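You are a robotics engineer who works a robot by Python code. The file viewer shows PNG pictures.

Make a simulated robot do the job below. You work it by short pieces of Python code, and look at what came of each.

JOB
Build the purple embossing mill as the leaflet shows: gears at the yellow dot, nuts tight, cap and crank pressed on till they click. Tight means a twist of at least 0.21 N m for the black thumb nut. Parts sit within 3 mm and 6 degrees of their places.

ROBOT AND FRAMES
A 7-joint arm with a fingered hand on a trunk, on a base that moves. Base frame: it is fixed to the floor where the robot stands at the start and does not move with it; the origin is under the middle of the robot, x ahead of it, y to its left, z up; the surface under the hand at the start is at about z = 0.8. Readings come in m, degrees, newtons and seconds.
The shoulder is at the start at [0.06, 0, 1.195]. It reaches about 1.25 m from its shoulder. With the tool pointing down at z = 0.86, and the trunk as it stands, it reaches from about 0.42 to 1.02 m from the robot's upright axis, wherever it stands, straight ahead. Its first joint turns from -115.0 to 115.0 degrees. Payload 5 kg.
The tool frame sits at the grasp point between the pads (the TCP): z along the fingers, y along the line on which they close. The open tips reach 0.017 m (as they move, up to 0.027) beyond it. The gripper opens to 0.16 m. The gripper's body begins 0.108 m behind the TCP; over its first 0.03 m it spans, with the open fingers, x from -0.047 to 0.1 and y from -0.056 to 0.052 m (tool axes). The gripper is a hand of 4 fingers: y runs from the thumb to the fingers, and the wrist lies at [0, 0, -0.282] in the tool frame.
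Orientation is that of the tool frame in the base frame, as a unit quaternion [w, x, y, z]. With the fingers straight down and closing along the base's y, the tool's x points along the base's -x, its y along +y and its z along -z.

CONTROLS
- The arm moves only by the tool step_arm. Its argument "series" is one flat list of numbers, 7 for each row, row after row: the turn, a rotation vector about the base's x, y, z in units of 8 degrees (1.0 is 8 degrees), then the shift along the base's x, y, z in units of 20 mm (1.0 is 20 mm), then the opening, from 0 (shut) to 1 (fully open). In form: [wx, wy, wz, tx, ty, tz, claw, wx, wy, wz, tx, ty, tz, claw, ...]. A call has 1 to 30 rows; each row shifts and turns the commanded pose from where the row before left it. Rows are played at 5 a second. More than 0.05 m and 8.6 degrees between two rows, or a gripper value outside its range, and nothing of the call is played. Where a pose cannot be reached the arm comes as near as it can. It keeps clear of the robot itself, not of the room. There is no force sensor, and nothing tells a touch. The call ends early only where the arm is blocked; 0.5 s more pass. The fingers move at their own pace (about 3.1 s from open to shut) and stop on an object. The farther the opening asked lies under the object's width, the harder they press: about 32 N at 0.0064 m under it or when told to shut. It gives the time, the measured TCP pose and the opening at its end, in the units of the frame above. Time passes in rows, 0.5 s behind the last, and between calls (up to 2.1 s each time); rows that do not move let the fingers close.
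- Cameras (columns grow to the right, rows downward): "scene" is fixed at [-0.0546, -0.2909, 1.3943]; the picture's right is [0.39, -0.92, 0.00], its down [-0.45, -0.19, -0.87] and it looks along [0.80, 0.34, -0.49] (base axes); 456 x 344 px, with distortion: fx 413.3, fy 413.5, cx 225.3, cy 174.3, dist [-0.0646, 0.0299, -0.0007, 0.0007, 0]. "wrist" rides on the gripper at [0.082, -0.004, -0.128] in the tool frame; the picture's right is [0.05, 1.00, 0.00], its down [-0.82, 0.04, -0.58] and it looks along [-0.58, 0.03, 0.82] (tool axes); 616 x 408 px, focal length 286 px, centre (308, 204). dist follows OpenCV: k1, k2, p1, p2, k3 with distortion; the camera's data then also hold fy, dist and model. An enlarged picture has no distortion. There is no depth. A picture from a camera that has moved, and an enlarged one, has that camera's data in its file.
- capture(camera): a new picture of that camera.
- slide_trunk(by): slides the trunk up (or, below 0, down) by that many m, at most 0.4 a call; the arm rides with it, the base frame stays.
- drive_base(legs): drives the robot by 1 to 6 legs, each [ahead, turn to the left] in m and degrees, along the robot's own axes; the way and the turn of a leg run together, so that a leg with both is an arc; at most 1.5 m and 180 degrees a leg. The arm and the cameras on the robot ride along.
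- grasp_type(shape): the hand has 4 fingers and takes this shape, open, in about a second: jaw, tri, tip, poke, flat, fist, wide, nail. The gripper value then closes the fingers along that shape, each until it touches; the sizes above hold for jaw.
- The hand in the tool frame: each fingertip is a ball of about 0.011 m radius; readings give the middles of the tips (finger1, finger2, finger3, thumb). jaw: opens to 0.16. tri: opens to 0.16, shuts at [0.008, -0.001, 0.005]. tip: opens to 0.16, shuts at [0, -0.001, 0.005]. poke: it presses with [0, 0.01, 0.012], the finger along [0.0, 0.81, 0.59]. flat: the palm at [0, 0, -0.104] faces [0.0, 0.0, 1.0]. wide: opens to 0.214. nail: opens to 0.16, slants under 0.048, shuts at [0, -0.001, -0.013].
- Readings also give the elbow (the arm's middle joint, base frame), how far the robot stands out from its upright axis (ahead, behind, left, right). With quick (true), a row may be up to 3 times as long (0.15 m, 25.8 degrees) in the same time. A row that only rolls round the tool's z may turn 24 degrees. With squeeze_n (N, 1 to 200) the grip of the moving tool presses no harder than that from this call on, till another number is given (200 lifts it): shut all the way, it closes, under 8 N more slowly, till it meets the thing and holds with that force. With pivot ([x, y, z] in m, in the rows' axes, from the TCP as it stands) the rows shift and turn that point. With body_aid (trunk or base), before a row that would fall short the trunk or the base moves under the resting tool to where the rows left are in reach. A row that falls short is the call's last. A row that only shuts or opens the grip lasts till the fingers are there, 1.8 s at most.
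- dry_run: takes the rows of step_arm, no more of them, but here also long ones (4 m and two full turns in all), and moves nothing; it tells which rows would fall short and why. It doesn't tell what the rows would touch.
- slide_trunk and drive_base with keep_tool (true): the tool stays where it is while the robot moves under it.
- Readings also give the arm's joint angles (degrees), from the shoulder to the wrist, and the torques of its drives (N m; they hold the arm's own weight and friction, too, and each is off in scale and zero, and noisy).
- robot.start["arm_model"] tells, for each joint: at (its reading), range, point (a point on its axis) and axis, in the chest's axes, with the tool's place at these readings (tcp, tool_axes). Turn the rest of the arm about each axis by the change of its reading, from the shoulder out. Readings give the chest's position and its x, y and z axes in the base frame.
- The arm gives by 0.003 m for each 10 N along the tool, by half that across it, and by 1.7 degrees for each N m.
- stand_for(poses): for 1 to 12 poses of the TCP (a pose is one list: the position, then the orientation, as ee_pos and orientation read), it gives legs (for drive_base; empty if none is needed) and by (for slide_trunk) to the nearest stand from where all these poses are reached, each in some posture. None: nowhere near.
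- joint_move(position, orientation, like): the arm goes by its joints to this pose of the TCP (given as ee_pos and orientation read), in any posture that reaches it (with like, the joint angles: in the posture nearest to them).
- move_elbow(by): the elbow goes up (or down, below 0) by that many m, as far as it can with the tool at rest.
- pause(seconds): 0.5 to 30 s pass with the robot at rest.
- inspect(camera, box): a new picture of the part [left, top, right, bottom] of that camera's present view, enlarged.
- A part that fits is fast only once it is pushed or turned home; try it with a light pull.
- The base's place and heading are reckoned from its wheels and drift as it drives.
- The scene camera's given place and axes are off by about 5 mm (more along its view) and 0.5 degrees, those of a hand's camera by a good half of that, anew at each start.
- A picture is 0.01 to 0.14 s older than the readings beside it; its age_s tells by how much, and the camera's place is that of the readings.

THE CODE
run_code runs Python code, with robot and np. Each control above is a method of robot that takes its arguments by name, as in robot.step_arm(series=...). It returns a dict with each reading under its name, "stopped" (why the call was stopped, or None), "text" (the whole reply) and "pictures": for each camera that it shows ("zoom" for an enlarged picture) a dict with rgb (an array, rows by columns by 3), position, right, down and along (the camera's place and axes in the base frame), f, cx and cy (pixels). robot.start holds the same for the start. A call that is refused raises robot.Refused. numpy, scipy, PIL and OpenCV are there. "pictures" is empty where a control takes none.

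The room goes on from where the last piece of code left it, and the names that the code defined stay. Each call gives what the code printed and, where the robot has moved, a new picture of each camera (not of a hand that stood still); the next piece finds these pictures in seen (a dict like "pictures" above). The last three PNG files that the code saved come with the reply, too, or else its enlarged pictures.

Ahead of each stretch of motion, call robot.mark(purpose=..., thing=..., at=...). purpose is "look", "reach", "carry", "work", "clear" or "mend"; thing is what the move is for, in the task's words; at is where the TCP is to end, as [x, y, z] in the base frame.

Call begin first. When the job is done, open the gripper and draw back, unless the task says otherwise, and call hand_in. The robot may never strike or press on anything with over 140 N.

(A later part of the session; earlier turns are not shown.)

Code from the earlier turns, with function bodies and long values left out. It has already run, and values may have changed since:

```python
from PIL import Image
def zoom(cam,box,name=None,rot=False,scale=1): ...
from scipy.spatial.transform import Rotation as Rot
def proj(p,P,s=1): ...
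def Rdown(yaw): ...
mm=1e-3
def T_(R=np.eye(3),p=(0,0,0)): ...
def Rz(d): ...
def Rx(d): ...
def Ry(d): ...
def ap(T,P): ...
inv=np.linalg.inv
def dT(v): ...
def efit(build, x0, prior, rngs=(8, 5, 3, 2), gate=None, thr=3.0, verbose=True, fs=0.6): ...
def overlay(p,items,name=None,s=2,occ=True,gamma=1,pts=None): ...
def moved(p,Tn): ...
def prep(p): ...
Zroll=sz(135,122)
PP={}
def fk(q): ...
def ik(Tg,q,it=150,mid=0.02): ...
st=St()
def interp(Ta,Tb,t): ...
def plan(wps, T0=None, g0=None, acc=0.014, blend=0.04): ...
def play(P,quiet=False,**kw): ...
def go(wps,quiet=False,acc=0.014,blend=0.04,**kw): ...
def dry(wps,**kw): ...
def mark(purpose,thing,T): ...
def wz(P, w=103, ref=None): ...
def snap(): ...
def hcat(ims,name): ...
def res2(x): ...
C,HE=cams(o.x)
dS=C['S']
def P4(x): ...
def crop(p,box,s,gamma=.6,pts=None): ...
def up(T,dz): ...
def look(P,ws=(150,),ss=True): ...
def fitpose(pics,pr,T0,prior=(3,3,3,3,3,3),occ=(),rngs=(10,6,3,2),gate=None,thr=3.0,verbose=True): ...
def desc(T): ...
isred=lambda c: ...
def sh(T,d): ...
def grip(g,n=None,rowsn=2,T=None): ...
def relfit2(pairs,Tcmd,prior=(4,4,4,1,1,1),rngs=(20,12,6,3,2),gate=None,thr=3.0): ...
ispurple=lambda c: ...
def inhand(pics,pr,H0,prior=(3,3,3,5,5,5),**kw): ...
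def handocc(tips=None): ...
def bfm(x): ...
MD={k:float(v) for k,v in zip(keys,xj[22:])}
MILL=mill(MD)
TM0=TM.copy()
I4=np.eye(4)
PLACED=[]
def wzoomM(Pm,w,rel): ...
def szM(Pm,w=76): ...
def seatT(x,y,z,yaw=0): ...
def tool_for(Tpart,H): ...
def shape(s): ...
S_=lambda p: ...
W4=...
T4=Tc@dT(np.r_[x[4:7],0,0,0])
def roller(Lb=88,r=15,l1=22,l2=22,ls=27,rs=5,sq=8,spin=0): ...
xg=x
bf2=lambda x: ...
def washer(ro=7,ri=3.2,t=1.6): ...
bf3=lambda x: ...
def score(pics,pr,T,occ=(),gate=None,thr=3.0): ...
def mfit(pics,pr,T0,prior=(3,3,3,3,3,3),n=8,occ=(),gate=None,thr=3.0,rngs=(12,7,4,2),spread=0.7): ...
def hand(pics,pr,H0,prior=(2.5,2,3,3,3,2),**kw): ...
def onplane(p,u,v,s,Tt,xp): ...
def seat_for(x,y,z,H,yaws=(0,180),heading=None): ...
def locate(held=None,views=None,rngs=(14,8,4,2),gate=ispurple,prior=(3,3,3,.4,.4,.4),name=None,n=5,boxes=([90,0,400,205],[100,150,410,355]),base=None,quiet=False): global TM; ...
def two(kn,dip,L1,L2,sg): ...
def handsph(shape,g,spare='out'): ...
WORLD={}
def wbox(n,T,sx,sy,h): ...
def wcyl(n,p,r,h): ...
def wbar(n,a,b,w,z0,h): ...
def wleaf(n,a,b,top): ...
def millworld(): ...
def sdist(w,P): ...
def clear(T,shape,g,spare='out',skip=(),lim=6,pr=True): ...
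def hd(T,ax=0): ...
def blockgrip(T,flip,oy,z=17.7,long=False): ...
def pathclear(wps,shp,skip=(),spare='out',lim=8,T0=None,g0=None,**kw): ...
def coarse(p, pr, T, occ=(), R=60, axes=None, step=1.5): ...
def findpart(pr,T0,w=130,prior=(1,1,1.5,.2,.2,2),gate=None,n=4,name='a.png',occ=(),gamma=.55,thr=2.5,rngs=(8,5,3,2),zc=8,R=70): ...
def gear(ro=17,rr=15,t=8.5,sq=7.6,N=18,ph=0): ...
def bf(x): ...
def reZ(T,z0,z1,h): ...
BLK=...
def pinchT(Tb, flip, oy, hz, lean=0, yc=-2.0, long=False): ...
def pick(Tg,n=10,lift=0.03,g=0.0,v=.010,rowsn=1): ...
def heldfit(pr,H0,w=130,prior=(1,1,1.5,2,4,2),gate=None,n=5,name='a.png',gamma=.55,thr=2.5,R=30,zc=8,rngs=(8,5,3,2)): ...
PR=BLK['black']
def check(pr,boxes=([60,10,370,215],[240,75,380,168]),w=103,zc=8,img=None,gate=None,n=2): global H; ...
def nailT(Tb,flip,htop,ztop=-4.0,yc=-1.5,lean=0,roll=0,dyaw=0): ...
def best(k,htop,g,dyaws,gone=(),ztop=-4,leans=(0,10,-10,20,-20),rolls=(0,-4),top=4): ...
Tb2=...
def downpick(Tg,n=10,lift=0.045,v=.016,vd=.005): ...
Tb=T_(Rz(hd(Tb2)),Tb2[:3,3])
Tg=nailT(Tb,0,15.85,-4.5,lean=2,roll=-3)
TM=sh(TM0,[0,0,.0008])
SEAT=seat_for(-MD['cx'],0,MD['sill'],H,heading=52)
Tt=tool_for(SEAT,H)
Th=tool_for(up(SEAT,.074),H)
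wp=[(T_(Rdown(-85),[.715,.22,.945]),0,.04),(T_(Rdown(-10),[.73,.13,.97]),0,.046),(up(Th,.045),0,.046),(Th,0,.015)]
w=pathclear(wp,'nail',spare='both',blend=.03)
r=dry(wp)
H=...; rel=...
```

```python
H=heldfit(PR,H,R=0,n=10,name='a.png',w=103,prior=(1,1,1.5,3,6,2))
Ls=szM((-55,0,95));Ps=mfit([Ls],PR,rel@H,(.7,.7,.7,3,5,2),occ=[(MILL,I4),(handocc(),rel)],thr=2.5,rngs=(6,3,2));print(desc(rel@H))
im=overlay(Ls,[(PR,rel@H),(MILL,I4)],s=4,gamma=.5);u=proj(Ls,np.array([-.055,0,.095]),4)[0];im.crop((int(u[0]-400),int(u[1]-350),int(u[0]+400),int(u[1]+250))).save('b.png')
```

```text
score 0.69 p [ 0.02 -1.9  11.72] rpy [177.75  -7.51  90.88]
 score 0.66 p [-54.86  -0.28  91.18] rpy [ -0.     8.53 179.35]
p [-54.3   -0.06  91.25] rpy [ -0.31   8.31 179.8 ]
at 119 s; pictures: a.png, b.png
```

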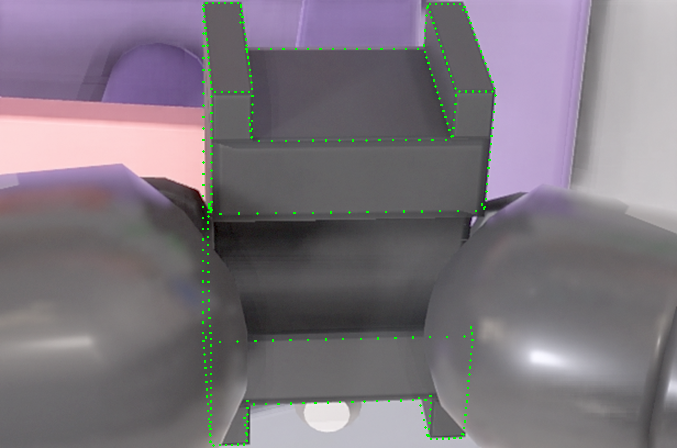

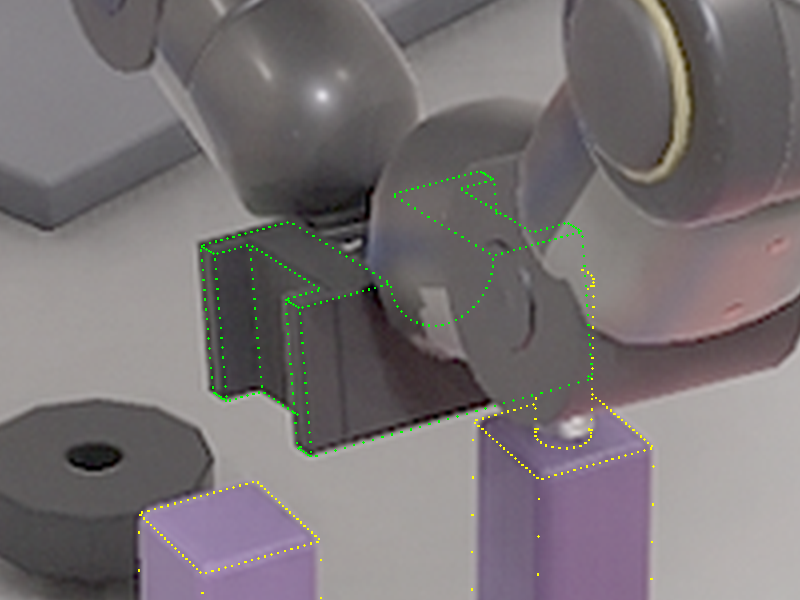

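```python
H=heldfit(PR,H,R=0,n=3,name=None,w=103)
go([(tool_for(up(SEAT,.072),H),0,.012),(tool_for(up(SEAT,.0660),H),0,.004)],blend=.002)
rel=check(PR,img='a.png',n=3);cur=rel@H;e=inv(SEAT)@cur;er=np.degrees(Rot.from_matrix(e[:3,:3]).as_rotvec());print(e[:3,3]*1000,er)
def insert(depth=.012,z0=None):
    cur=st.rel@H;z=cur[2,3]-SEAT[2,3]
    Ta=tool_for(up(SEAT,z-.0005),H);go([(Ta,0,.002),(Ta,0,.002),(up(Ta,-depth),0,.004)],blend=.0003)
if np.abs(e[:2,3]).max()<.002 and np.abs(er).max()<4:
    insert();rel=locate((PR,H),boxes=([60,10,370,215],[240,75,380,168]),n=2);print('PART',desc(rel@H))
    overlay(moved(prep(zoom('wrist',[240,130,350,230])),rel@HE),[(MILL,I4),(PR,rel@H)],'b.png',s=1.1,gamma=.55)
```

```text
score 0.69 p [ 0.02 -1.9  11.7 ] rpy [177.72  -7.48  90.86]
t 120.4 stop None pos [0.7366, 0.0453, 0.9051] err mm [-0.1  1.8  0.9] deg [0.28 0.07 0.07] grip 0.0112 
 q [19.4, 28.6, 16.1, 137.2, 1.5, 13.0, -60.1] tq [1.01, -31.13, 0.0, -5.75, -0.02, -0.36, 0.29]
 score 0.42 p [ 1.02 -2.07 10.85] rpy [179.78  -3.52  91.71]
 locate score 0.48 dev [0.63 1.23 0.24] [-0.55  0.3   0.03] sd [0.08 0.05 0.13]
PART p [-56.31  -1.67  82.7 ] rpy [  2.49  -4.46 178.96]
[ 1.0512  1.675  66.8083] [ 2.4514 -4.4834 -0.9391]
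at 120 s; pictures: scene, wrist, a.png
```

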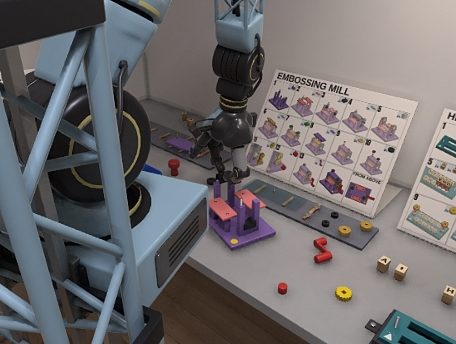

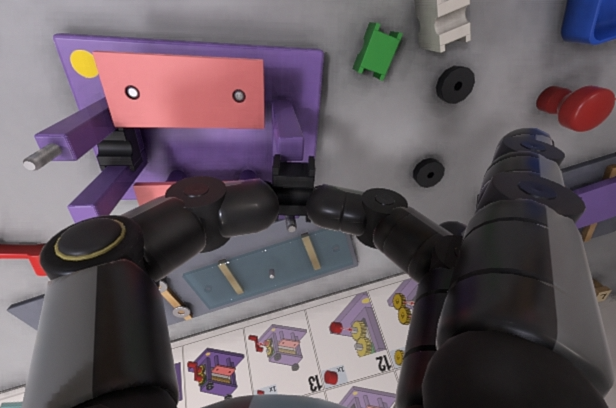

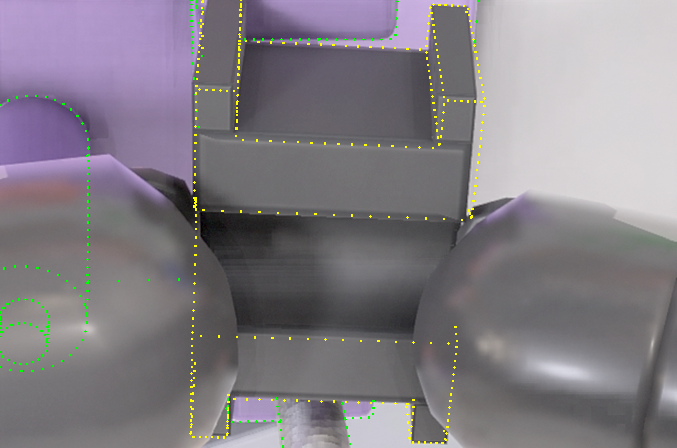

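```python
def bothfit(pr,H0,Pm,n=14,prior=(1,1,1.2,3,5,2),zc=8,w=103,gate=None,thr=2.5,img=True,rngs=(8,5,3,2),ws=1.0):
    rel=st.rel;snap();pw=moved(wz(ap(H0,[0,0,zc*mm]),w,moved(st.w,HE)),rel@HE);Ls=szM(Pm);Ls['w']=ws
    oc=[(MILL,I4),(handocc(),rel)]+[(p,T) for n_,p,T in PLACED]
    T=mfit([pw,Ls],pr,rel@H0,prior,n=n,occ=oc,gate=gate,thr=thr,rngs=rngs)
    if img:
        a=overlay(pw,[(pr,T),(MILL,I4)],s=1.0,gamma=.55);im=overlay(Ls,[(pr,T),(MILL,I4)],s=3,gamma=.5);u=proj(Ls,np.array(Pm)*mm,3)[0]
        hcat([a,im.crop((int(u[0]-280),int(u[1]-230),int(u[0]+280),int(u[1]+178)))],'a.png')
    return inv(rel)@T
H=bothfit(PR,T_(Rot.from_euler('xyz',[178,0,90.5],degrees=True).as_matrix(),np.array([0,-1.3,12])*mm),(-55,0,88));print(desc(H))
```

```text
score 0.58 p [-56.82  -1.63  81.71] rpy [   1.82   -6.8  -179.86]
p [ 0.92 -1.71 11.9 ] rpy [179.28  -1.24  90.43]
at 120 s; pictures: a.png
```

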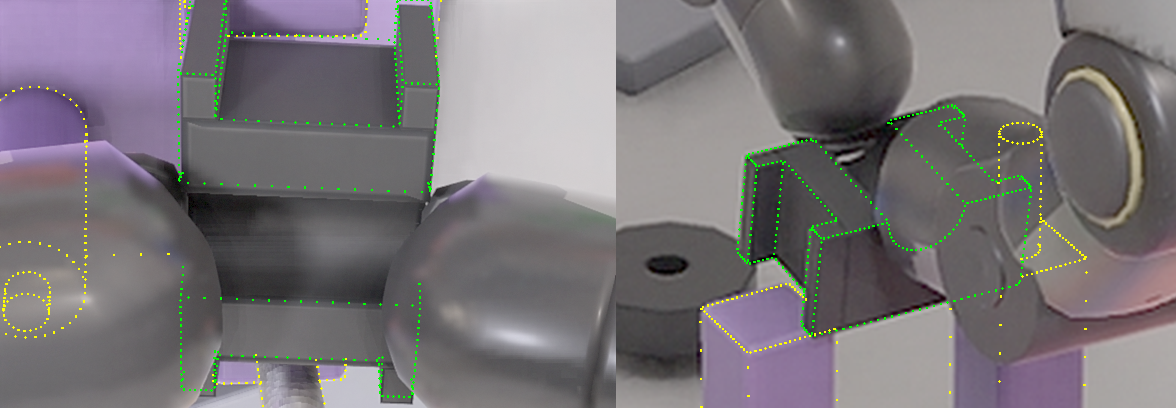

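```python
for T,l in st.log[-4:]: print(l['t'],l['fingertips'],l['grip_width'])
go([(tool_for(up(SEAT,.0675),H),0,.006),(tool_for(up(SEAT,.0662),H),0,.003)],blend=.0005)
print(st.r['fingertips'])
rel=locate((PR,H),boxes=([60,10,370,215],[240,75,380,168]),n=2)
H=bothfit(PR,H,(-55,0,88),n=10);print(desc(H))
```

```text
109.9 [[0.0298, 0.1254, -0.0156], [0.0005, 0.0215, -0.0109], [-0.0301, 0.1254, -0.015], [0.0005, -0.0225, -0.0138]] 0.0202
113.1 [[0.0294, 0.1071, -0.0005], [0.0005, 0.0169, -0.0114], [-0.0295, 0.0975, 0.0043], [0.0, -0.0206, -0.013]] 0.0111
118.6 [[0.0294, 0.1071, -0.0005], [0.0, 0.0171, -0.0102], [-0.0296, 0.0949, 0.0044], [0.0002, -0.0186, -0.0149]] 0.0112
120.4 [[0.0294, 0.1071, -0.0005], [-0.0005, 0.0159, -0.0117], [-0.0296, 0.0949, 0.0044], [0.0001, -0.0201, -0.0144]] 0.0112
t 122.4 stop None pos [0.7383, 0.0433, 0.9059] err mm [0.7 0.7 1.4] deg [-0.15  0.19  0.09] grip 0.0111 
 q [4.2, 28.0, 3.9, 135.4, -3.4, 16.5, -50.7] tq [1.1, -32.05, -1.21, -7.4, 0.09, -0.4, 0.16]
[[0.0294, 0.1071, -0.0005], [-0.0005, 0.0159, -0.0117], [-0.0296, 0.0949, 0.0044], [0.0001, -0.0201, -0.0144]]
 locate score 0.45 dev [-1.2  -0.06  1.07] [ 0.55 -0.09 -0.14] sd [0.07 0.04 0.1 ]
 score 0.56 p [-55.31   1.72  81.27] rpy [ -1.71   0.15 179.93]
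p [ 0.41 -1.52 11.65] rpy [177.67  -0.84  90.64]
at 122 s; pictures: scene, wrist, a.png
```

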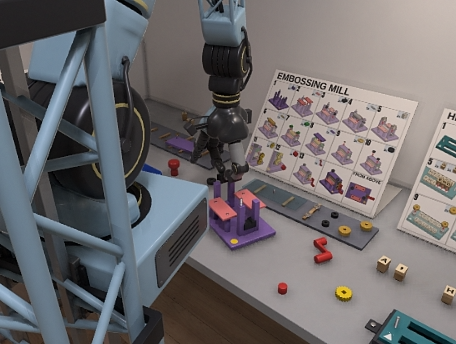

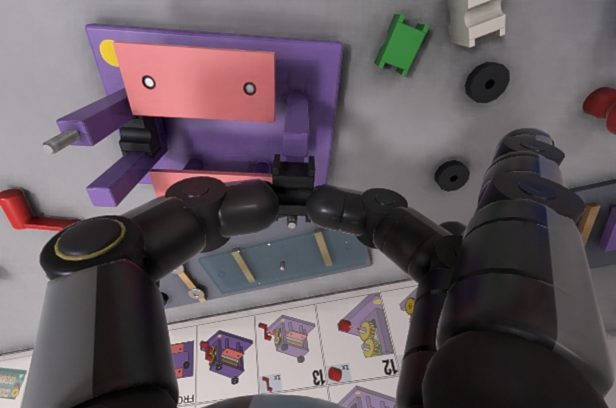

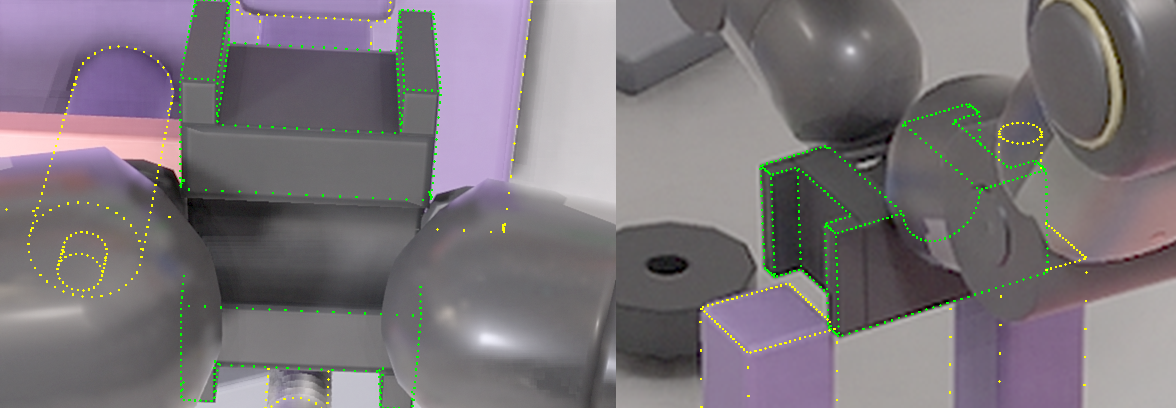

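```python
def nudge(target,rot=0.5,v=.002):
    # move so the held part goes to target (mill frame); only a share of the measured tilt is corrected
    cur=st.rel@H;Tp=interp(cur,target,rot);Tp[:3,3]=target[:3,3];return TM@Tp@inv(H)
go([(nudge(up(SEAT,.0652)),0,.002)],quiet=True)
rel=locate((PR,H),boxes=([60,10,370,215],[240,75,380,168]),n=2);H=bothfit(PR,H,(-55,0,88),n=4);e=inv(SEAT)@rel@H
if np.abs(e[:2,3]).max()<.0009:
    Ta=nudge(up(SEAT,.0647),0);go([(Ta,0,.002),(up(Ta,-.012),0,.003)],blend=.0003)
    rel=locate((PR,H),boxes=([60,10,370,215],[240,75,380,168]),n=2);print('PART',desc(rel@H))
    overlay(moved(prep(zoom('wrist',[240,130,350,230])),rel@HE),[(MILL,I4),(PR,rel@H)],'b.png',s=1.1,gamma=.55)
```

```text
locate score 0.45 dev [ 0.43  0.2  -0.52] [-0.18 -0.02 -0.03] sd [0.07 0.05 0.11]
 score 0.55 p [-55.62  -0.42  81.39] rpy [   0.16   -0.83 -179.54]
t 124.5 stop None pos [0.7376, 0.0435, 0.893] err mm [1.1 0.5 1.5] deg [-0.07  0.42  0.18] grip 0.0111 
 q [5.3, 29.9, 4.7, 134.9, -3.1, 16.0, -51.3] tq [0.76, -33.14, -1.15, -7.89, 0.06, -0.38, 0.13]
 locate score 0.46 dev [-0.54  0.4   0.65] [0.24 0.24 0.02] sd [0.07 0.04 0.11]
PART p [-55.62   0.43  67.94] rpy [   0.4    -0.59 -179.55]
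at 125 s; pictures: scene, wrist, a.png, b.png
```

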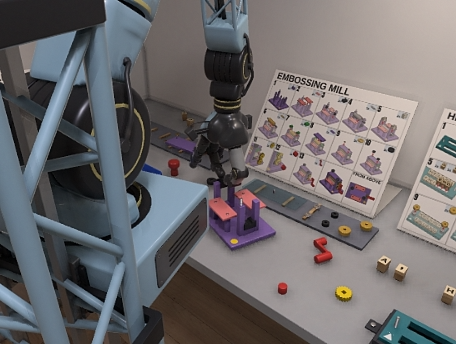

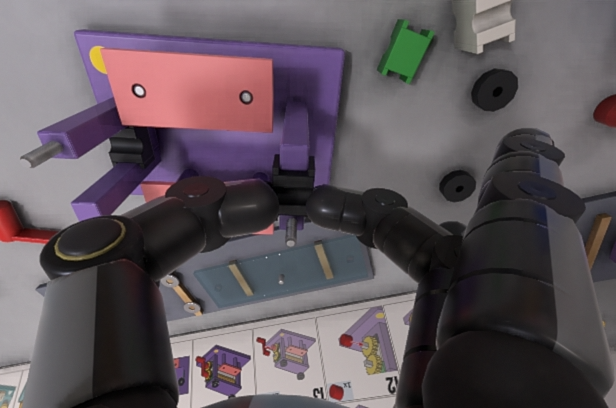

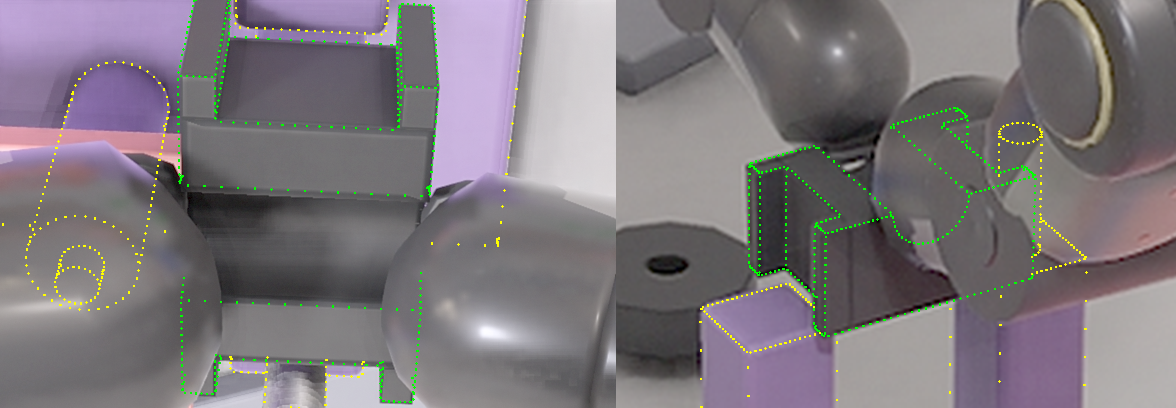

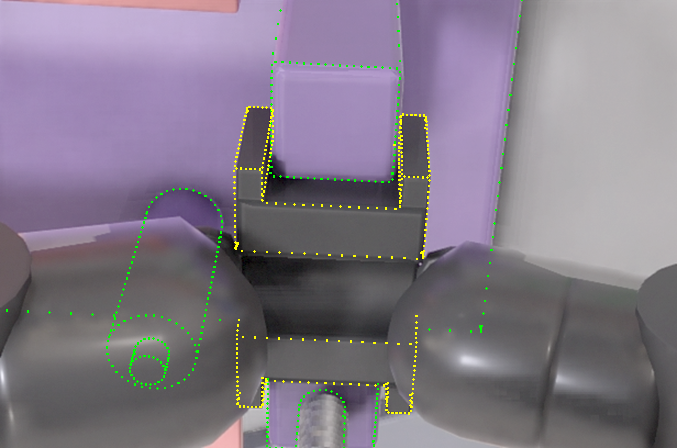

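```python
def slide_down(extra=0.0003,stop=0.0):
    cur=st.rel@H;dz=SEAT[2,3]+stop-extra-cur[2,3]
    Tn=sh(st.T,TM0[:3,:3]@np.r_[SEAT[:2,3]-cur[:2,3],dz])
    go([(up(Tn,min(.006,-dz/2)),0,.008),(Tn,0,.003)])
slide_down()
rel=locate((PR,H),boxes=([30,0,370,225],[240,40,400,146]),n=3);print('PART',desc(rel@H))
if (rel@H)[2,3]<SEAT[2,3]+.003:
    mark('clear','black block',up(st.T,.1));grip(0.022,rowsn=1);PLACED.append(('black1',PR,SEAT))
Ls=szM((0,0,30));overlay(Ls,[(p,T) for n_,p,T in PLACED]+[(MILL,I4)],'a.png',s=1.6,gamma=.55)
```

```text
t 126.4 stop None pos [0.7359, 0.0442, 0.8398] err mm [-0.   1.3  0.6] deg [-0.04  0.17  0.17] grip 0.0113 
 q [4.4, 36.6, 3.7, 134.3, -3.9, 9.8, -50.7] tq [1.39, -31.97, -2.03, -3.81, 0.0, 0.31, 0.3]
 locate score 0.47 dev [ 0.32  0.09 -0.54] [-0.06  0.43 -0.01] sd [0.07 0.04 0.16]
PART p [-55.1   -0.78  16.16] rpy [   0.83   -0.65 -179.54]
t 127.9 stop None pos [0.7365, 0.0428, 0.8402] err mm [ 0.6 -0.1  1. ] deg [0.04 0.39 0.17] grip 0.0219 
 q [4.4, 36.7, 3.6, 134.4, -3.9, 9.7, -50.7] tq [0.72, -35.67, -0.97, -4.91, 0.12, -0.4, 0.21]
 tips [-0.0003, 0.022, -0.011] [0.0, -0.0237, -0.0141]
at 128 s; pictures: scene, wrist, a.png
```

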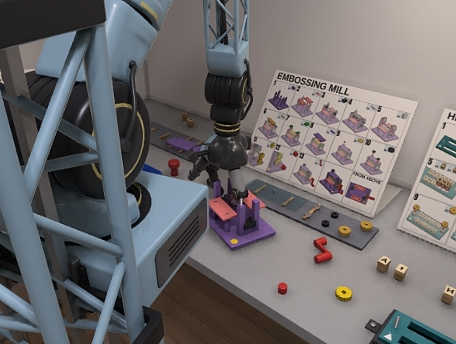

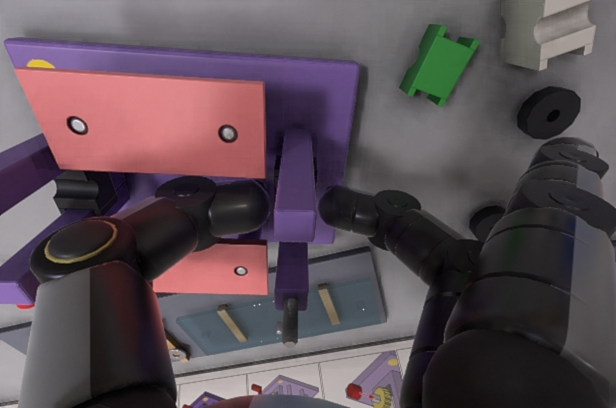

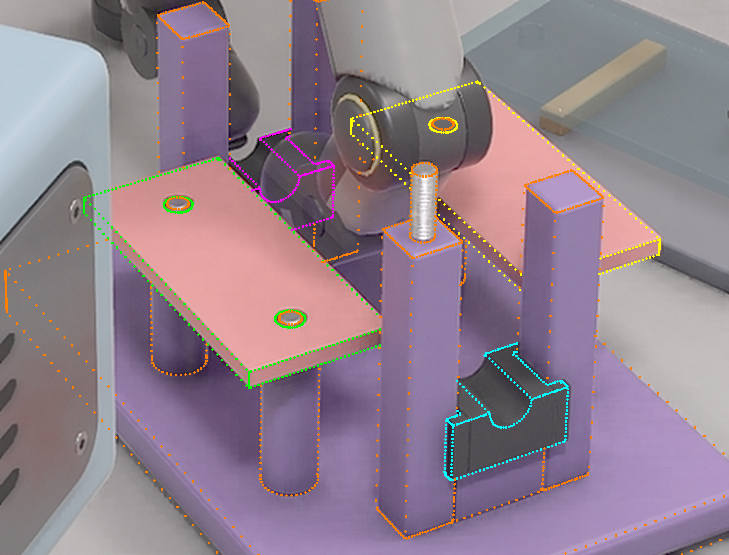

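```python
ROLL=roller(86,15,23.3,20.8,22.7,5.05,6.9)
Tgrey=T_(Rz(-108.5),ap(PP['grey'],[(xg[5]-86)/2*mm,0,0]));Tyel=T_(Rz(-108.2),PP['yellow'][:3,3]);print(desc(Tgrey),desc(Tyel))
def wcylx(n,T,r,L): WORLD[n]=('c',T@T_(Ry(90),[-L/2*mm,0,0]),np.array([r,L/2])*mm)
wcylx('grey',Tgrey,15,86);wcylx('yellow',Tyel,15,86)
def rollT(Tr,lean,zax=1.0,xo=2.0,yc=-1.5):
    R=Rdown(hd(Tr)+90)@Ry(lean);return T_(R,ap(Tr,[xo*mm,0,0])-R@(np.array([0,yc,zax])*mm))
Tg=rollT(Tgrey,25);print(desc(Tg),Tg[:3,2]);clear(Tg,'nail',29,skip=('grey',),lim=25);clear(up(Tg,.012),'nail',22,'both',skip=('grey',),lim=10)
Tpre=up(Tg,.035)
wp=[(up(st.T,.085),0.024,.025),(T_(Rdown(25)@Ry(8),[.88,.20,.975]),0.032,.046),(T_(Rdown(-12)@Ry(25),[1.08,.50,.955]),0.032,.046),(up(Tg,.08),0.032,.035),(Tpre,0.032,.02)]
w=pathclear(wp,'nail',blend=.02,lim=25);r=dry(wp)
def armcheck(Ts,q=None):
    q=np.array(st.r['joint angles'] if q is None else q);Tch=T_(np.array(st.r['chest axes']).T,st.r['chest position']);out=[]
    for T in Ts:
        q,e=ik(inv(Tch)@T,q);_,J=fk(q);el=ap(Tch,J[3][1]);wr=ap(Tch,J[5][1]);P=wr+np.outer(np.linspace(0,1,15),el-wr)
        out.append((min(sdist(WORLD[n],P).min() for n in ('mailer','leaflet','wall','wallL'))*1000,e*1000))
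    print('forearm axis to leaflets mm',round(min(o[0] for o in out)),'ik err',round(max(o[1] for o in out),1),'q',q.round())
armcheck([p[0] for p in plan(wp,blend=.02)]+[Tg])
```

```text
p [1105.42  622.96  818.78] rpy [   0.     0.  -108.5] p [1164.5   604.35  818.78] rpy [   0.     0.  -108.2]
p [1106.08  620.19  819.68] rpy [180.  -25.   71.5] [ 0.1341  0.4008 -0.9063]
   [(-1.7, 'yellow', 'finger'), (6.5, 'yellowshaft', 'finger'), (9.5, 'greyshaft', 'thumb'), (10.8, 'table', 'spare'), (14.2, 'mat', 'thumb')]
   [(1.5, 'mat', 'spare'), (4.6, 'yellow', 'spare'), (6.5, 'table', 'spare')]
path clearance [(5.3, ('red1', 'thumb')), (6.8, ('red-1', 'thumb')), (7.4, ('col-11', 'finger')), (7.8, ('col-1-1', 'finger')), (14.6, ('stud-1', 'finger')), (15.2, ('stud-1', 'thumb')), (18.0, ('post-11', 'thumb')), (18.5, ('col-11', 'thumb')), (18.9, ('col-1-1', 'thumb')), (19.0, ('post-1-1', 'thumb')), (20.6, ('sill-1', 'thumb')), (20.9, ('col11', 'thumb')), (22.0, ('col1-1', 'thumb'))]
23 rows: every row is in reach
fingertips at the last pose, as now bent (base frame): [[1.227, 0.605, 0.878], [1.126, 0.61, 0.865], [1.212, 0.552, 0.854], [1.082, 0.623, 0.868]]
forearm axis to leaflets mm 103 ik err 0.1 q [-32.  74.  -2.  49.  28.  41.  31.]
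at 128 s; pictures: scene, wrist
```

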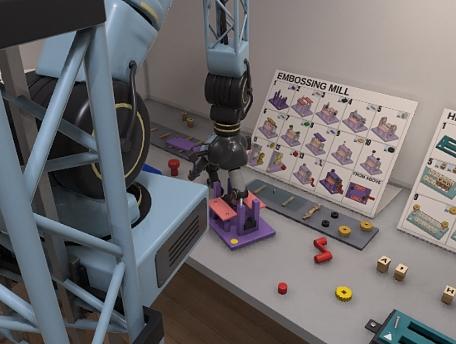

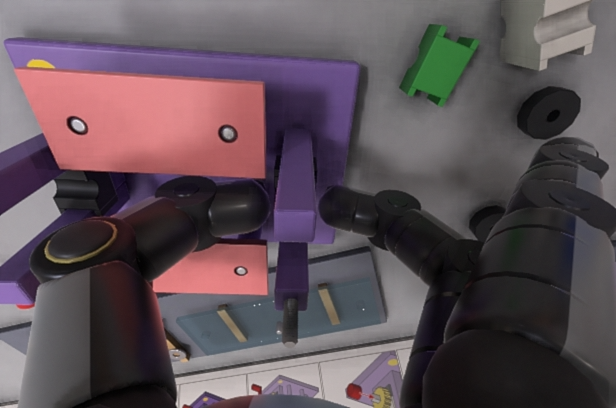

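```python
mark('reach','grey roller',Tg)
wp=[(T,min(g,0.028),v) for T,g,v in wp]
go(wp,blend=.02);print(st.r['elbow'])
snap();Tc=st.T@HE
W6=dict(C=st.T.copy(),a=prep(zoom('wrist',[170,0,450,186])),b=prep(zoom('wrist',[170,150,450,336])))
hcat([overlay(moved(W6[k],Tc),[(ROLL,Tgrey),(ROLL,Tyel)],s=1,gamma=.7) for k in 'ab'],'a.png')
```

```text
t 133.4 stop None pos [1.1064, 0.6223, 0.8553] err mm [0.3 2.1 0.6] deg [-0.07  0.14  0.27] grip 0.0278 
 q [-32.0, 71.6, -2.6, 49.5, 27.5, 42.8, 31.9] tq [1.4, -59.98, -1.9, -16.04, 0.59, -0.98, 0.02]
[0.7088, 0.2991, 1.3122]
at 133 s; pictures: scene, wrist, a.png
```

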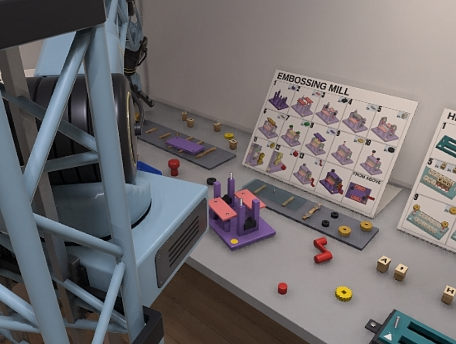

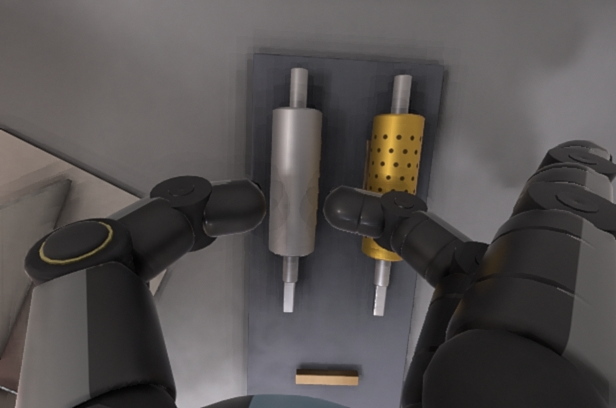

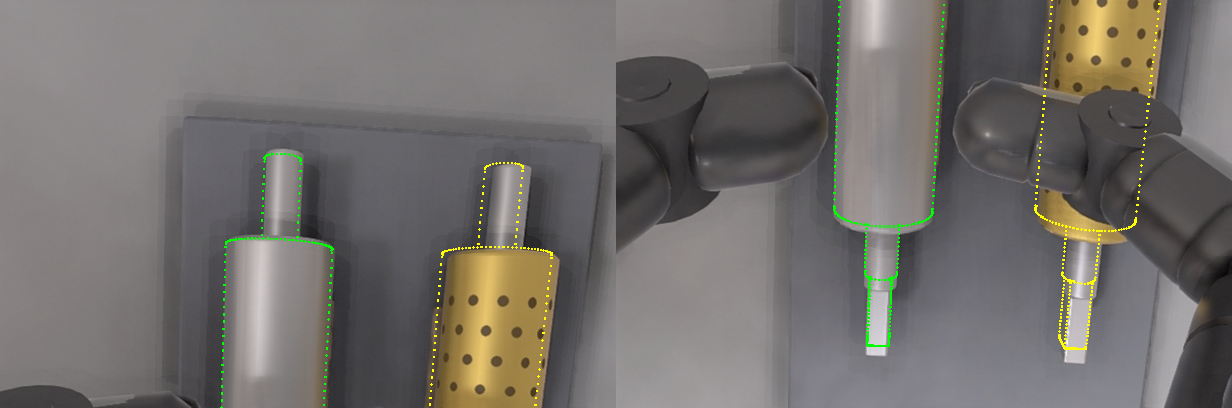

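```python
def bf(x):
    pr=roller(*x[16:23]);Tg_=P4(x[0:4])@T_(Rx(x[4]));Ty_=P4([x[5],x[6],x[2],x[7]])@T_(Rx(x[8]))
    T6=W6['C']@dT(np.r_[x[9:12],0,0,x[12]]);T4_=T4@dT(np.r_[x[13:16],0,0,0]);oc=[(handocc(),T6)]
    return [(moved(W6[k],T6@HE),pr,T,oc) for T in (Tg_,Ty_) for k in 'ab']+[(moved(Zroll,dS),pr,Tg_,()),(moved(Zroll,dS),pr,Ty_,()),(moved(W4['roll'],T4_@HE),pr,Tg_,())]
x0=np.r_[1106.3,625,818.8,-108.5,0,1166.5,603,-108.3,0,0,0,0,0,0,0,0,91,15,22.5,21,22.5,5.05,6.9]
x,sd=efit(bf,x0,[3,3,1.5,1,5,3,3,1,5,3,3,2,.3,1,1,1,3,.3,2,2,2,.3,.3],rngs=(10,6,3,2),thr=2.5);print(x.round(2))
B=bf(x);hcat([overlay(B[i][0],[B[0][1:3],B[2][1:3]],s=1,gamma=.7) for i in (0,1,4)],'a.png');xr_=x
```

```text
n [33, 72, 31, 52, 133, 151, 113] med|r| 0.39 inl 0.83
[1105.27  623.54  819.22 -108.68    3.74 1163.69  603.55 -108.65    5.49   -1.71   -0.53    3.8    -0.23    0.02    0.01    0.48   87.8    14.92
   22.28   21.38   22.08    4.98    6.46]
at 133 s; pictures: a.png
```

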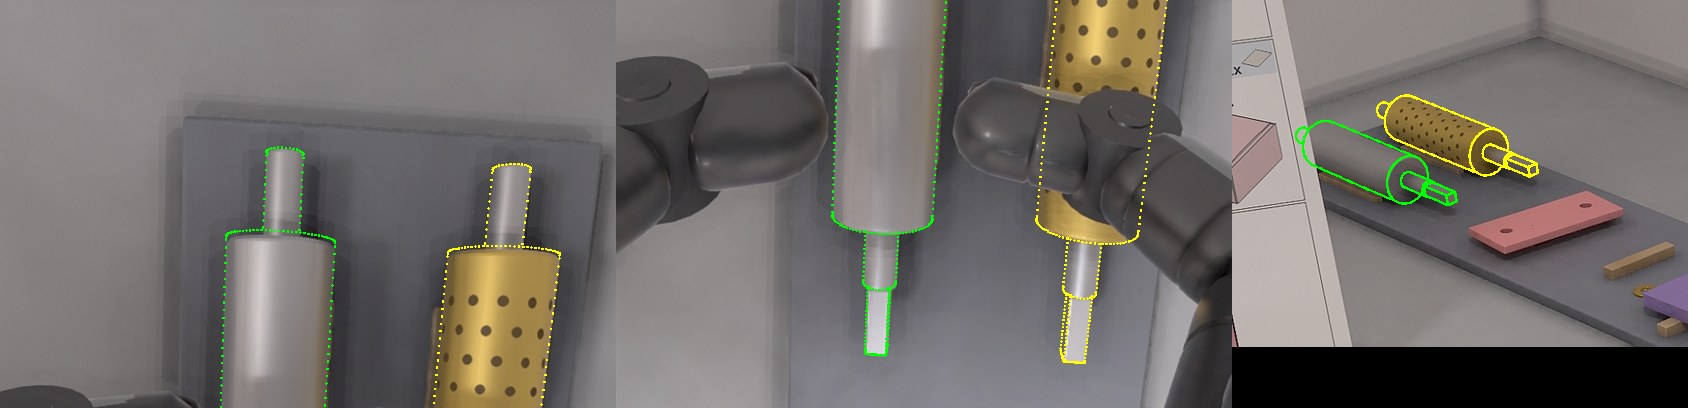

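```python
ROLL=roller(87.9,14.95,22.3,21.4,22.1,5.0,6.6)
T6=W6['C']@dT(np.r_[xr_[9:12],0,0,xr_[12]]);G6=W6['C']@inv(T6)
Tgrey=G6@P4(xr_[0:4]);Tyel=G6@P4([xr_[5],xr_[6],xr_[2],xr_[7]]);print(desc(Tgrey),desc(Tyel))
wcylx('grey',Tgrey,15,88);wcylx('yellow',Tyel,15,88)
Tg=rollT(Tgrey,25,zax=1.0,xo=-2,yc=-0.5)
go([(up(Tg,.012),0.027,.010),(Tg,0.027,.004)],blend=.003)
def rollfit(T0,prior=(1,1,1.5,2,.5,.5),n=4,name='a.png',frame=None,occ=(),boxes=([170,0,450,186],[170,150,450,336]),R=0):
    Tc=(st.T if frame is None else frame);pics=[moved(prep(zoom('wrist',b)),Tc@HE) for b in boxes];oc=[(handocc(),Tc)]+list(occ)
    if R: T0=coarse(pics[1],ROLL,T0,oc,R)
    T=mfit(pics,ROLL,T0,prior,n=n,occ=oc,thr=2.5,rngs=(10,6,3,2))
    if name: hcat([overlay(p,[(ROLL,T)],s=1,gamma=.7) for p in pics],name)
    return T
Tr=rollfit(Tgrey);print('axis in tool',desc(inv(st.T)@Tr));print(st.r['fingertips'])
```

```text
p [1105.72  623.34  823.39] rpy [  -0.1    -0.   -108.89] p [1164.07  603.14  823.28] rpy [  -0.1    -0.   -108.86]
t 134.8 stop None pos [1.1073, 0.6263, 0.8269] err mm [0.6 1.6 2.6] deg [-0.26 -0.05  0.12] grip 0.0274 
 q [-32.3, 74.3, -2.6, 47.7, 27.5, 41.6, 32.5] tq [1.81, -56.2, -2.7, -13.75, 0.14, -0.88, 0.21]
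 score 0.63 p [1105.91  622.53  820.15] rpy [  -0.42    0.08 -108.74]
axis in tool p [-3.81 -0.06  2.79] rpy [179.51  24.92 179.84]
[[0.0298, 0.1236, -0.0134], [0.0004, 0.0226, -0.012], [-0.0301, 0.1238, -0.015], [0.0, -0.0271, -0.0143]]
at 135 s; pictures: scene, wrist, a.png
```

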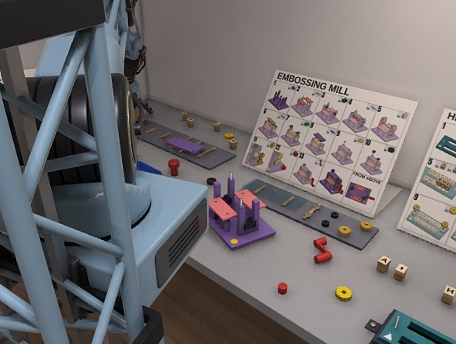

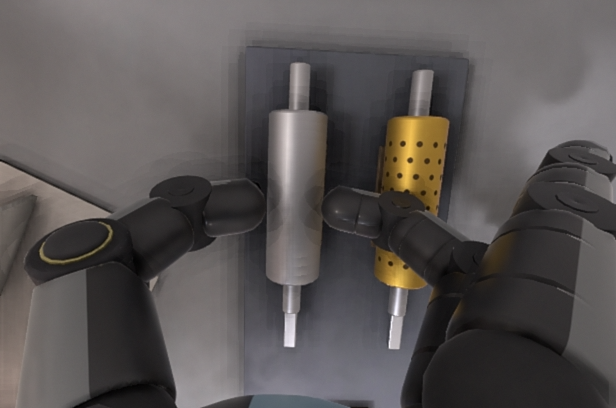

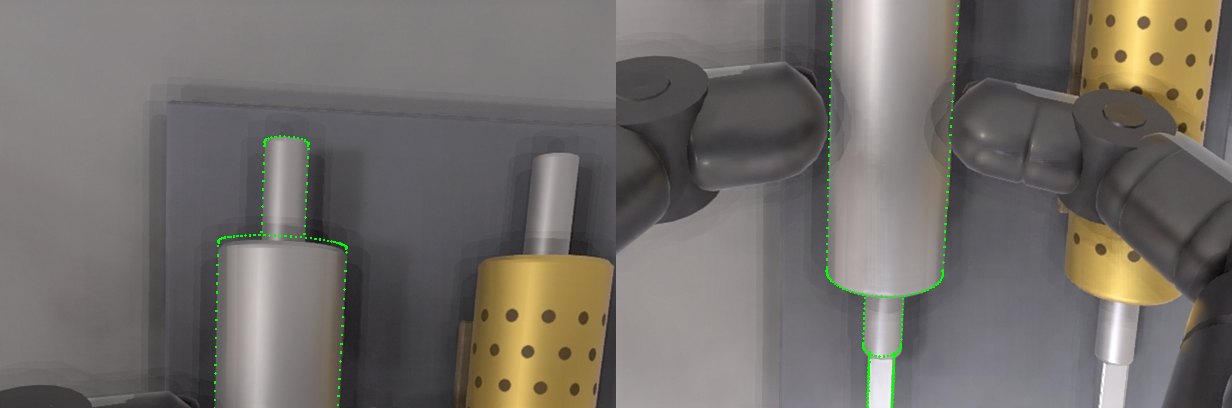

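```python
def axz(Hr):
    t=-Hr[0,3]/Hr[0,0];p=Hr[:3,3]+t*Hr[:3,0];return (p*1000).round(2),round(t*1000,2),round(float(np.degrees(np.arcsin(-Hr[2,0]))),2),round(float(np.degrees(np.arcsin(Hr[1,0]))),2)
go([(sh(st.T@T_(p=[0,.0008,0]),[0,0,-.003]),0.027,.003)])
Tr=rollfit(Tr);print('axis at tool x=0',axz(inv(st.T)@Tr));print(st.r['fingertips'])
```

```text
t 135.5 stop None pos [1.1071, 0.6257, 0.8259] err mm [-0.4  1.3  4.6] deg [-0.35 -0.55  0.17] grip 0.0265 
 q [-32.4, 74.2, -2.7, 47.8, 27.4, 41.1, 32.4] tq [2.69, -53.56, -3.26, -12.26, 0.11, -0.74, 0.21]
 score 0.64 p [1105.9   621.95  817.58] rpy [  -0.79    1.92 -108.74]
axis at tool x=0 (array([ 0.  , -0.7 ,  3.93]), np.float64(-4.49), 23.08, 0.15)
[[0.0298, 0.1236, -0.0134], [0.0004, 0.0226, -0.012], [-0.0301, 0.1238, -0.015], [0.0, -0.0271, -0.0143]]
at 136 s; pictures: scene, wrist, a.png
```

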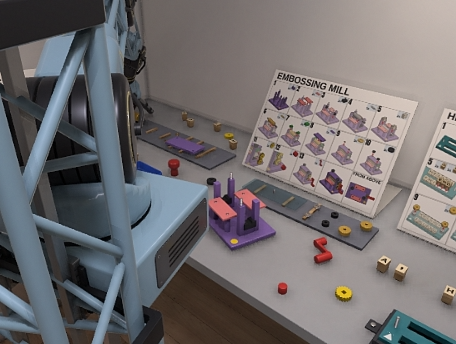

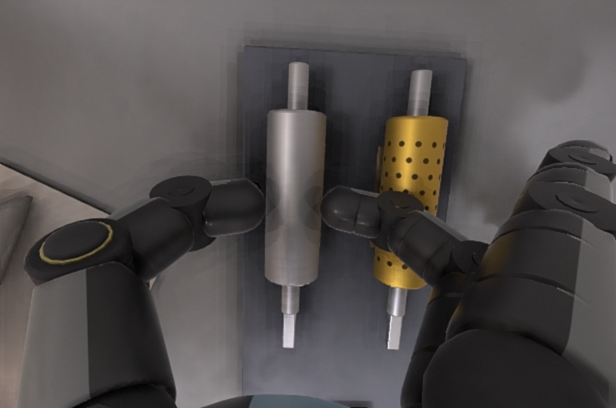

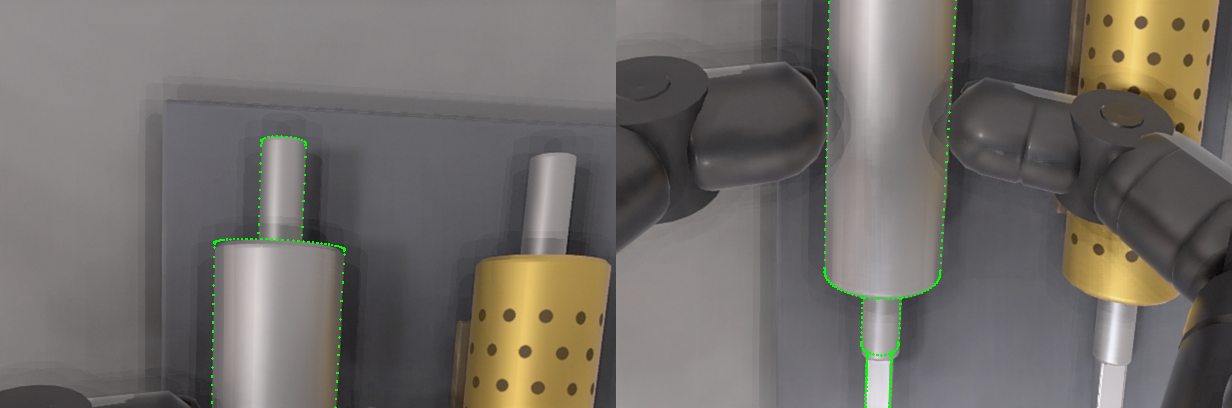

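```python
Tgrey2=T_(Rz(-108.75),[1.1059,0.6229,0.8225])
def rollT(Tr,lean,zax=1.0,xo=-2.0,yc=-1.5,spin=0):
    T=T_(Rdown(hd(Tr)+90)@Ry(lean));T[:3,3]=ap(Tr,[xo*mm,0,0])-T[:3,:3]@(np.array([0,yc,zax])*mm)
    return Tr@T_(Rx(spin))@inv(Tr)@T
Tg=rollT(Tgrey2,25,zax=1.5,xo=-2,yc=-1.0,spin=6);print(Tg[:3,1])
go([(Tg,0.027,.006)])
Tr=rollfit(Tgrey2);print('axis at tool x=0',axz(inv(st.T)@Tr));print(st.r['fingertips'])
```

```text
[ 0.9417 -0.3197  0.1045]
t 137.2 stop None pos [1.1079, 0.6242, 0.8238] err mm [ 0.8  0.3 -0.2] deg [-0.14  0.08  0.15] grip 0.0282 
 q [-34.3, 71.8, -4.1, 53.6, 26.4, 33.8, 31.5] tq [0.41, -59.5, -2.07, -14.88, 0.28, -1.0, 0.12]
 score 0.73 p [1106.13  622.76  821.87] rpy [   3.35    1.49 -108.59]
axis at tool x=0 (array([ 0.  , -0.8 ,  2.16]), np.float64(-2.34), 23.5, 0.0)
[[0.0298, 0.1236, -0.0134], [-0.0001, 0.025, -0.0124], [-0.0301, 0.1238, -0.015], [0.0, -0.0271, -0.0143]]
at 137 s; pictures: scene, wrist, a.png
```

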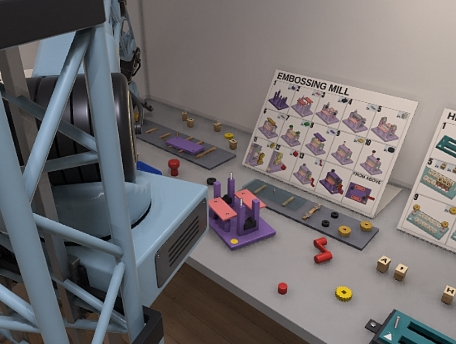

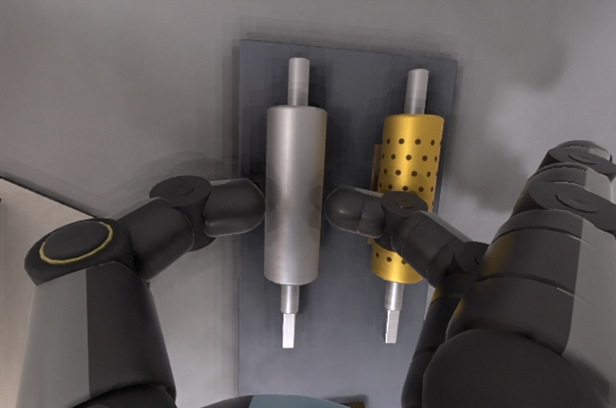

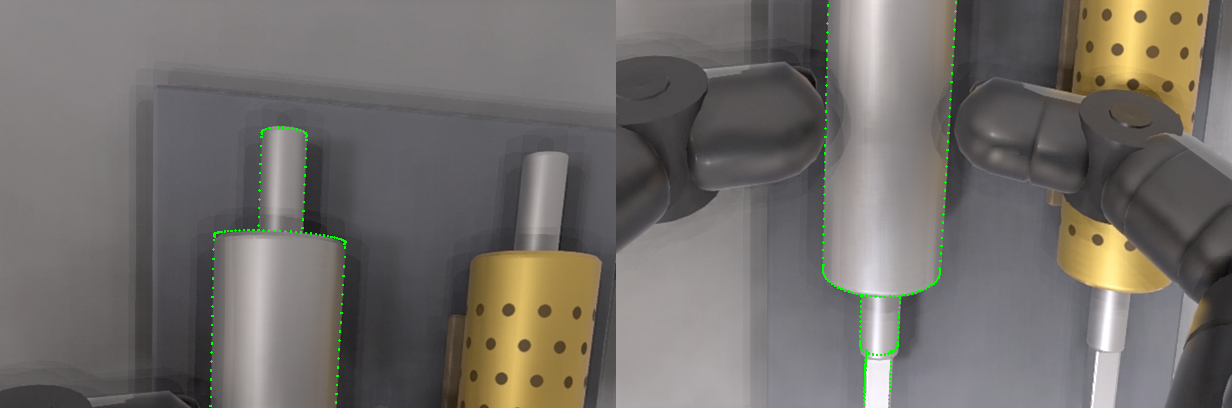

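```python
Hh=inv(st.T)@Tr;mark('carry','grey roller',ap(TM0,[0,0,.05]))
pick(st.T,n=20,lift=.015,v=.008)
H=rollfit(Hh,(1,1,2,3,4,1),frame=I4,n=6);print(axz(H));H1=H
```

```text
t 139.1 stop None pos [1.1085, 0.625, 0.8381] err mm [ 1.4  1.1 -0.9] deg [-0.14  0.08  0.15] grip 0.0179 
 q [-34.4, 70.7, -4.2, 54.1, 26.2, 34.4, 31.8] tq [2.21, -65.29, -1.44, -18.61, 0.63, -1.51, 0.12]
 tips [[0.0297, 0.0996, 0.0024], [0.0001, 0.0199, -0.0109], [-0.0294, 0.1008, 0.0026], [0.0002, -0.0243, -0.0126]]
 score 0.38 p [-4.47 -1.5   4.42] rpy [ 177.76   27.96 -179.89]
(array([ 0.  , -1.49,  6.79]), np.float64(-5.06), 27.96, -0.09)
at 139 s; pictures: scene, wrist, a.png
```

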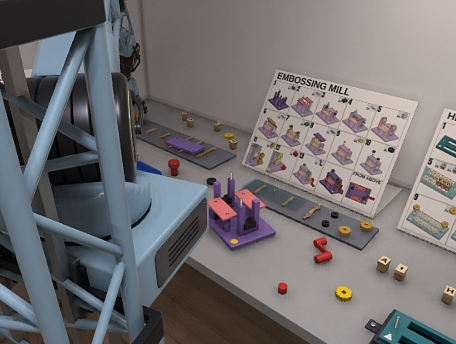

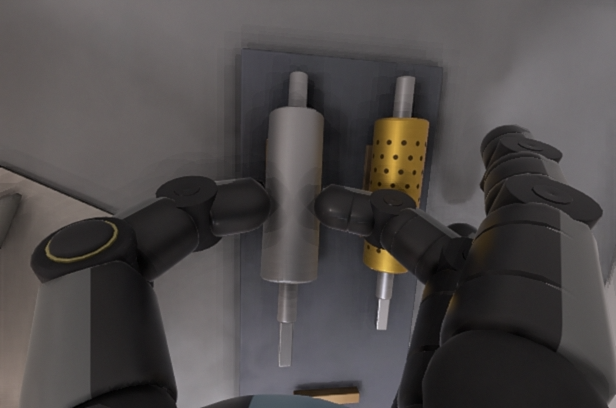

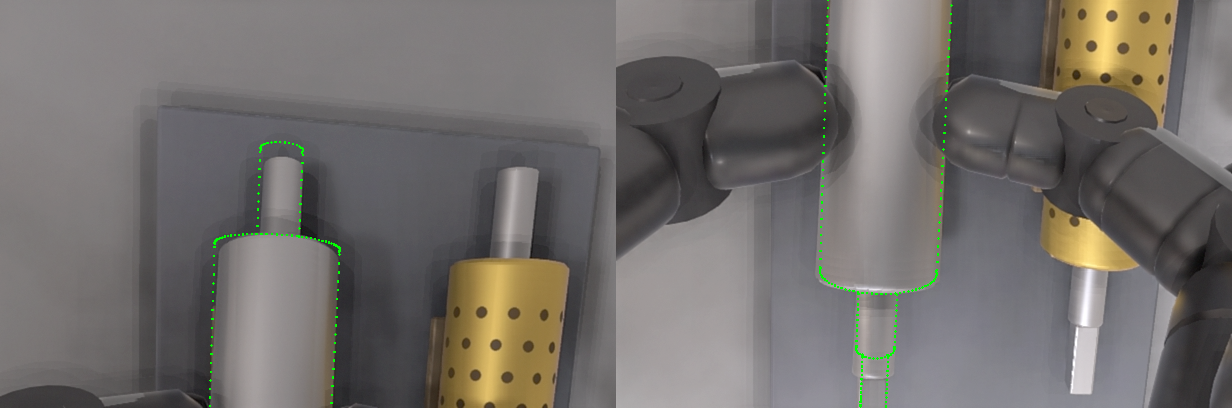

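```python
def rollheld(H0,pitches=(0,),name='a.png',n=3):
    pics=[moved(prep(zoom('wrist',b)),HE) for b in ([170,20,450,206],[170,205,450,391])];oc=[(handocc(),I4)];best=None
    for d in pitches:
        T0=T_(p=[0,0,.002])@T_(Ry(d))@T_(p=[0,0,-.002])@H0
        T=fitpose(pics,ROLL,T0,(2,1,2,3,3,1),oc,(12,7,4,2),None,2.5,False);s=score(pics,ROLL,T,oc,None,2.5)
        if best is None or s>best[0]: best=(s,T)
    T=mfit(pics,ROLL,best[1],(1,.5,1.5,3,2,.5),n=n,occ=oc,thr=2.5,rngs=(6,3,2))
    if name: hcat([overlay(p,[(ROLL,T)],s=1,gamma=.7) for p in pics],name)
    print(axz(T));return T
H=rollheld(Hh,(-25,-20,-15,-10,-5,0,5,10,15,20,25));Tw=st.T@H;print(desc(Tw),ap(Tw,[[-.044,0,0],[.044,0,0],[-.066,0,0]]))
```

```text
score 0.61 p [-4.32 -1.41  4.36] rpy [ 177.28   40.34 -179.75]
(array([ 0.  , -1.39,  8.03]), np.float64(-5.66), 40.34, -0.19)
p [1105.73  622.22  833.07] rpy [   3.39  -15.23 -110.59] [[1.1207 0.662  0.8215]
 [1.0908 0.5825 0.8446]
 [1.1281 0.6818 0.8157]]
at 139 s; pictures: a.png
```

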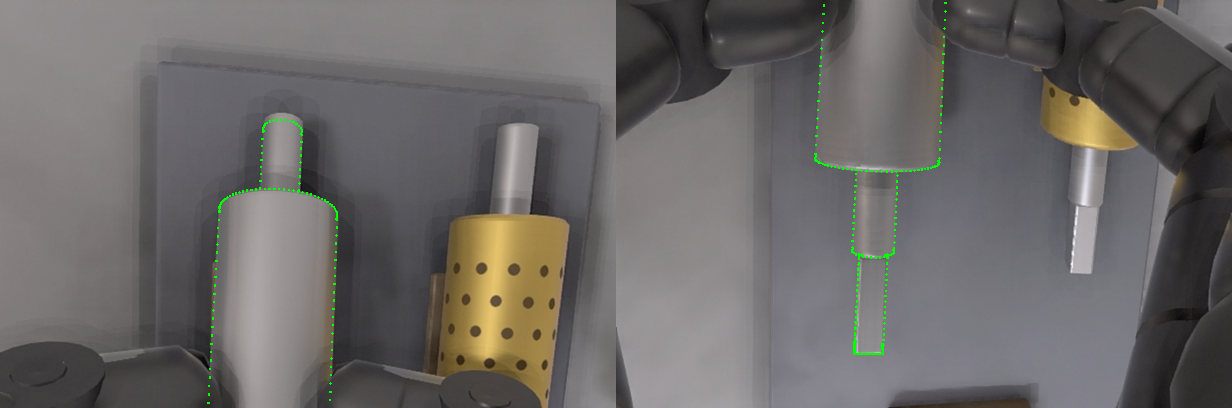

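```python
import os,glob
fs=sorted(glob.glob('*wrist*'));print(len(fs),fs[:12])
im=Image.open(fs[0]);print(im.info.keys())
for f in fs:
    i=Image.open(f).info
    s=str(i)
    if '0.66' in s or '0.61' in s or '0.62' in s: pass
print(Image.open(fs[5]).info)
```

```text
0 []
Traceback (most recent call last):
  File "code102", line 4, in <module>
    im=Image.open(fs[0]);print(im.info.keys())
                  ~~^^^
IndexError: list index out of range
at 139 s; pictures: none, as the robot has not moved
```

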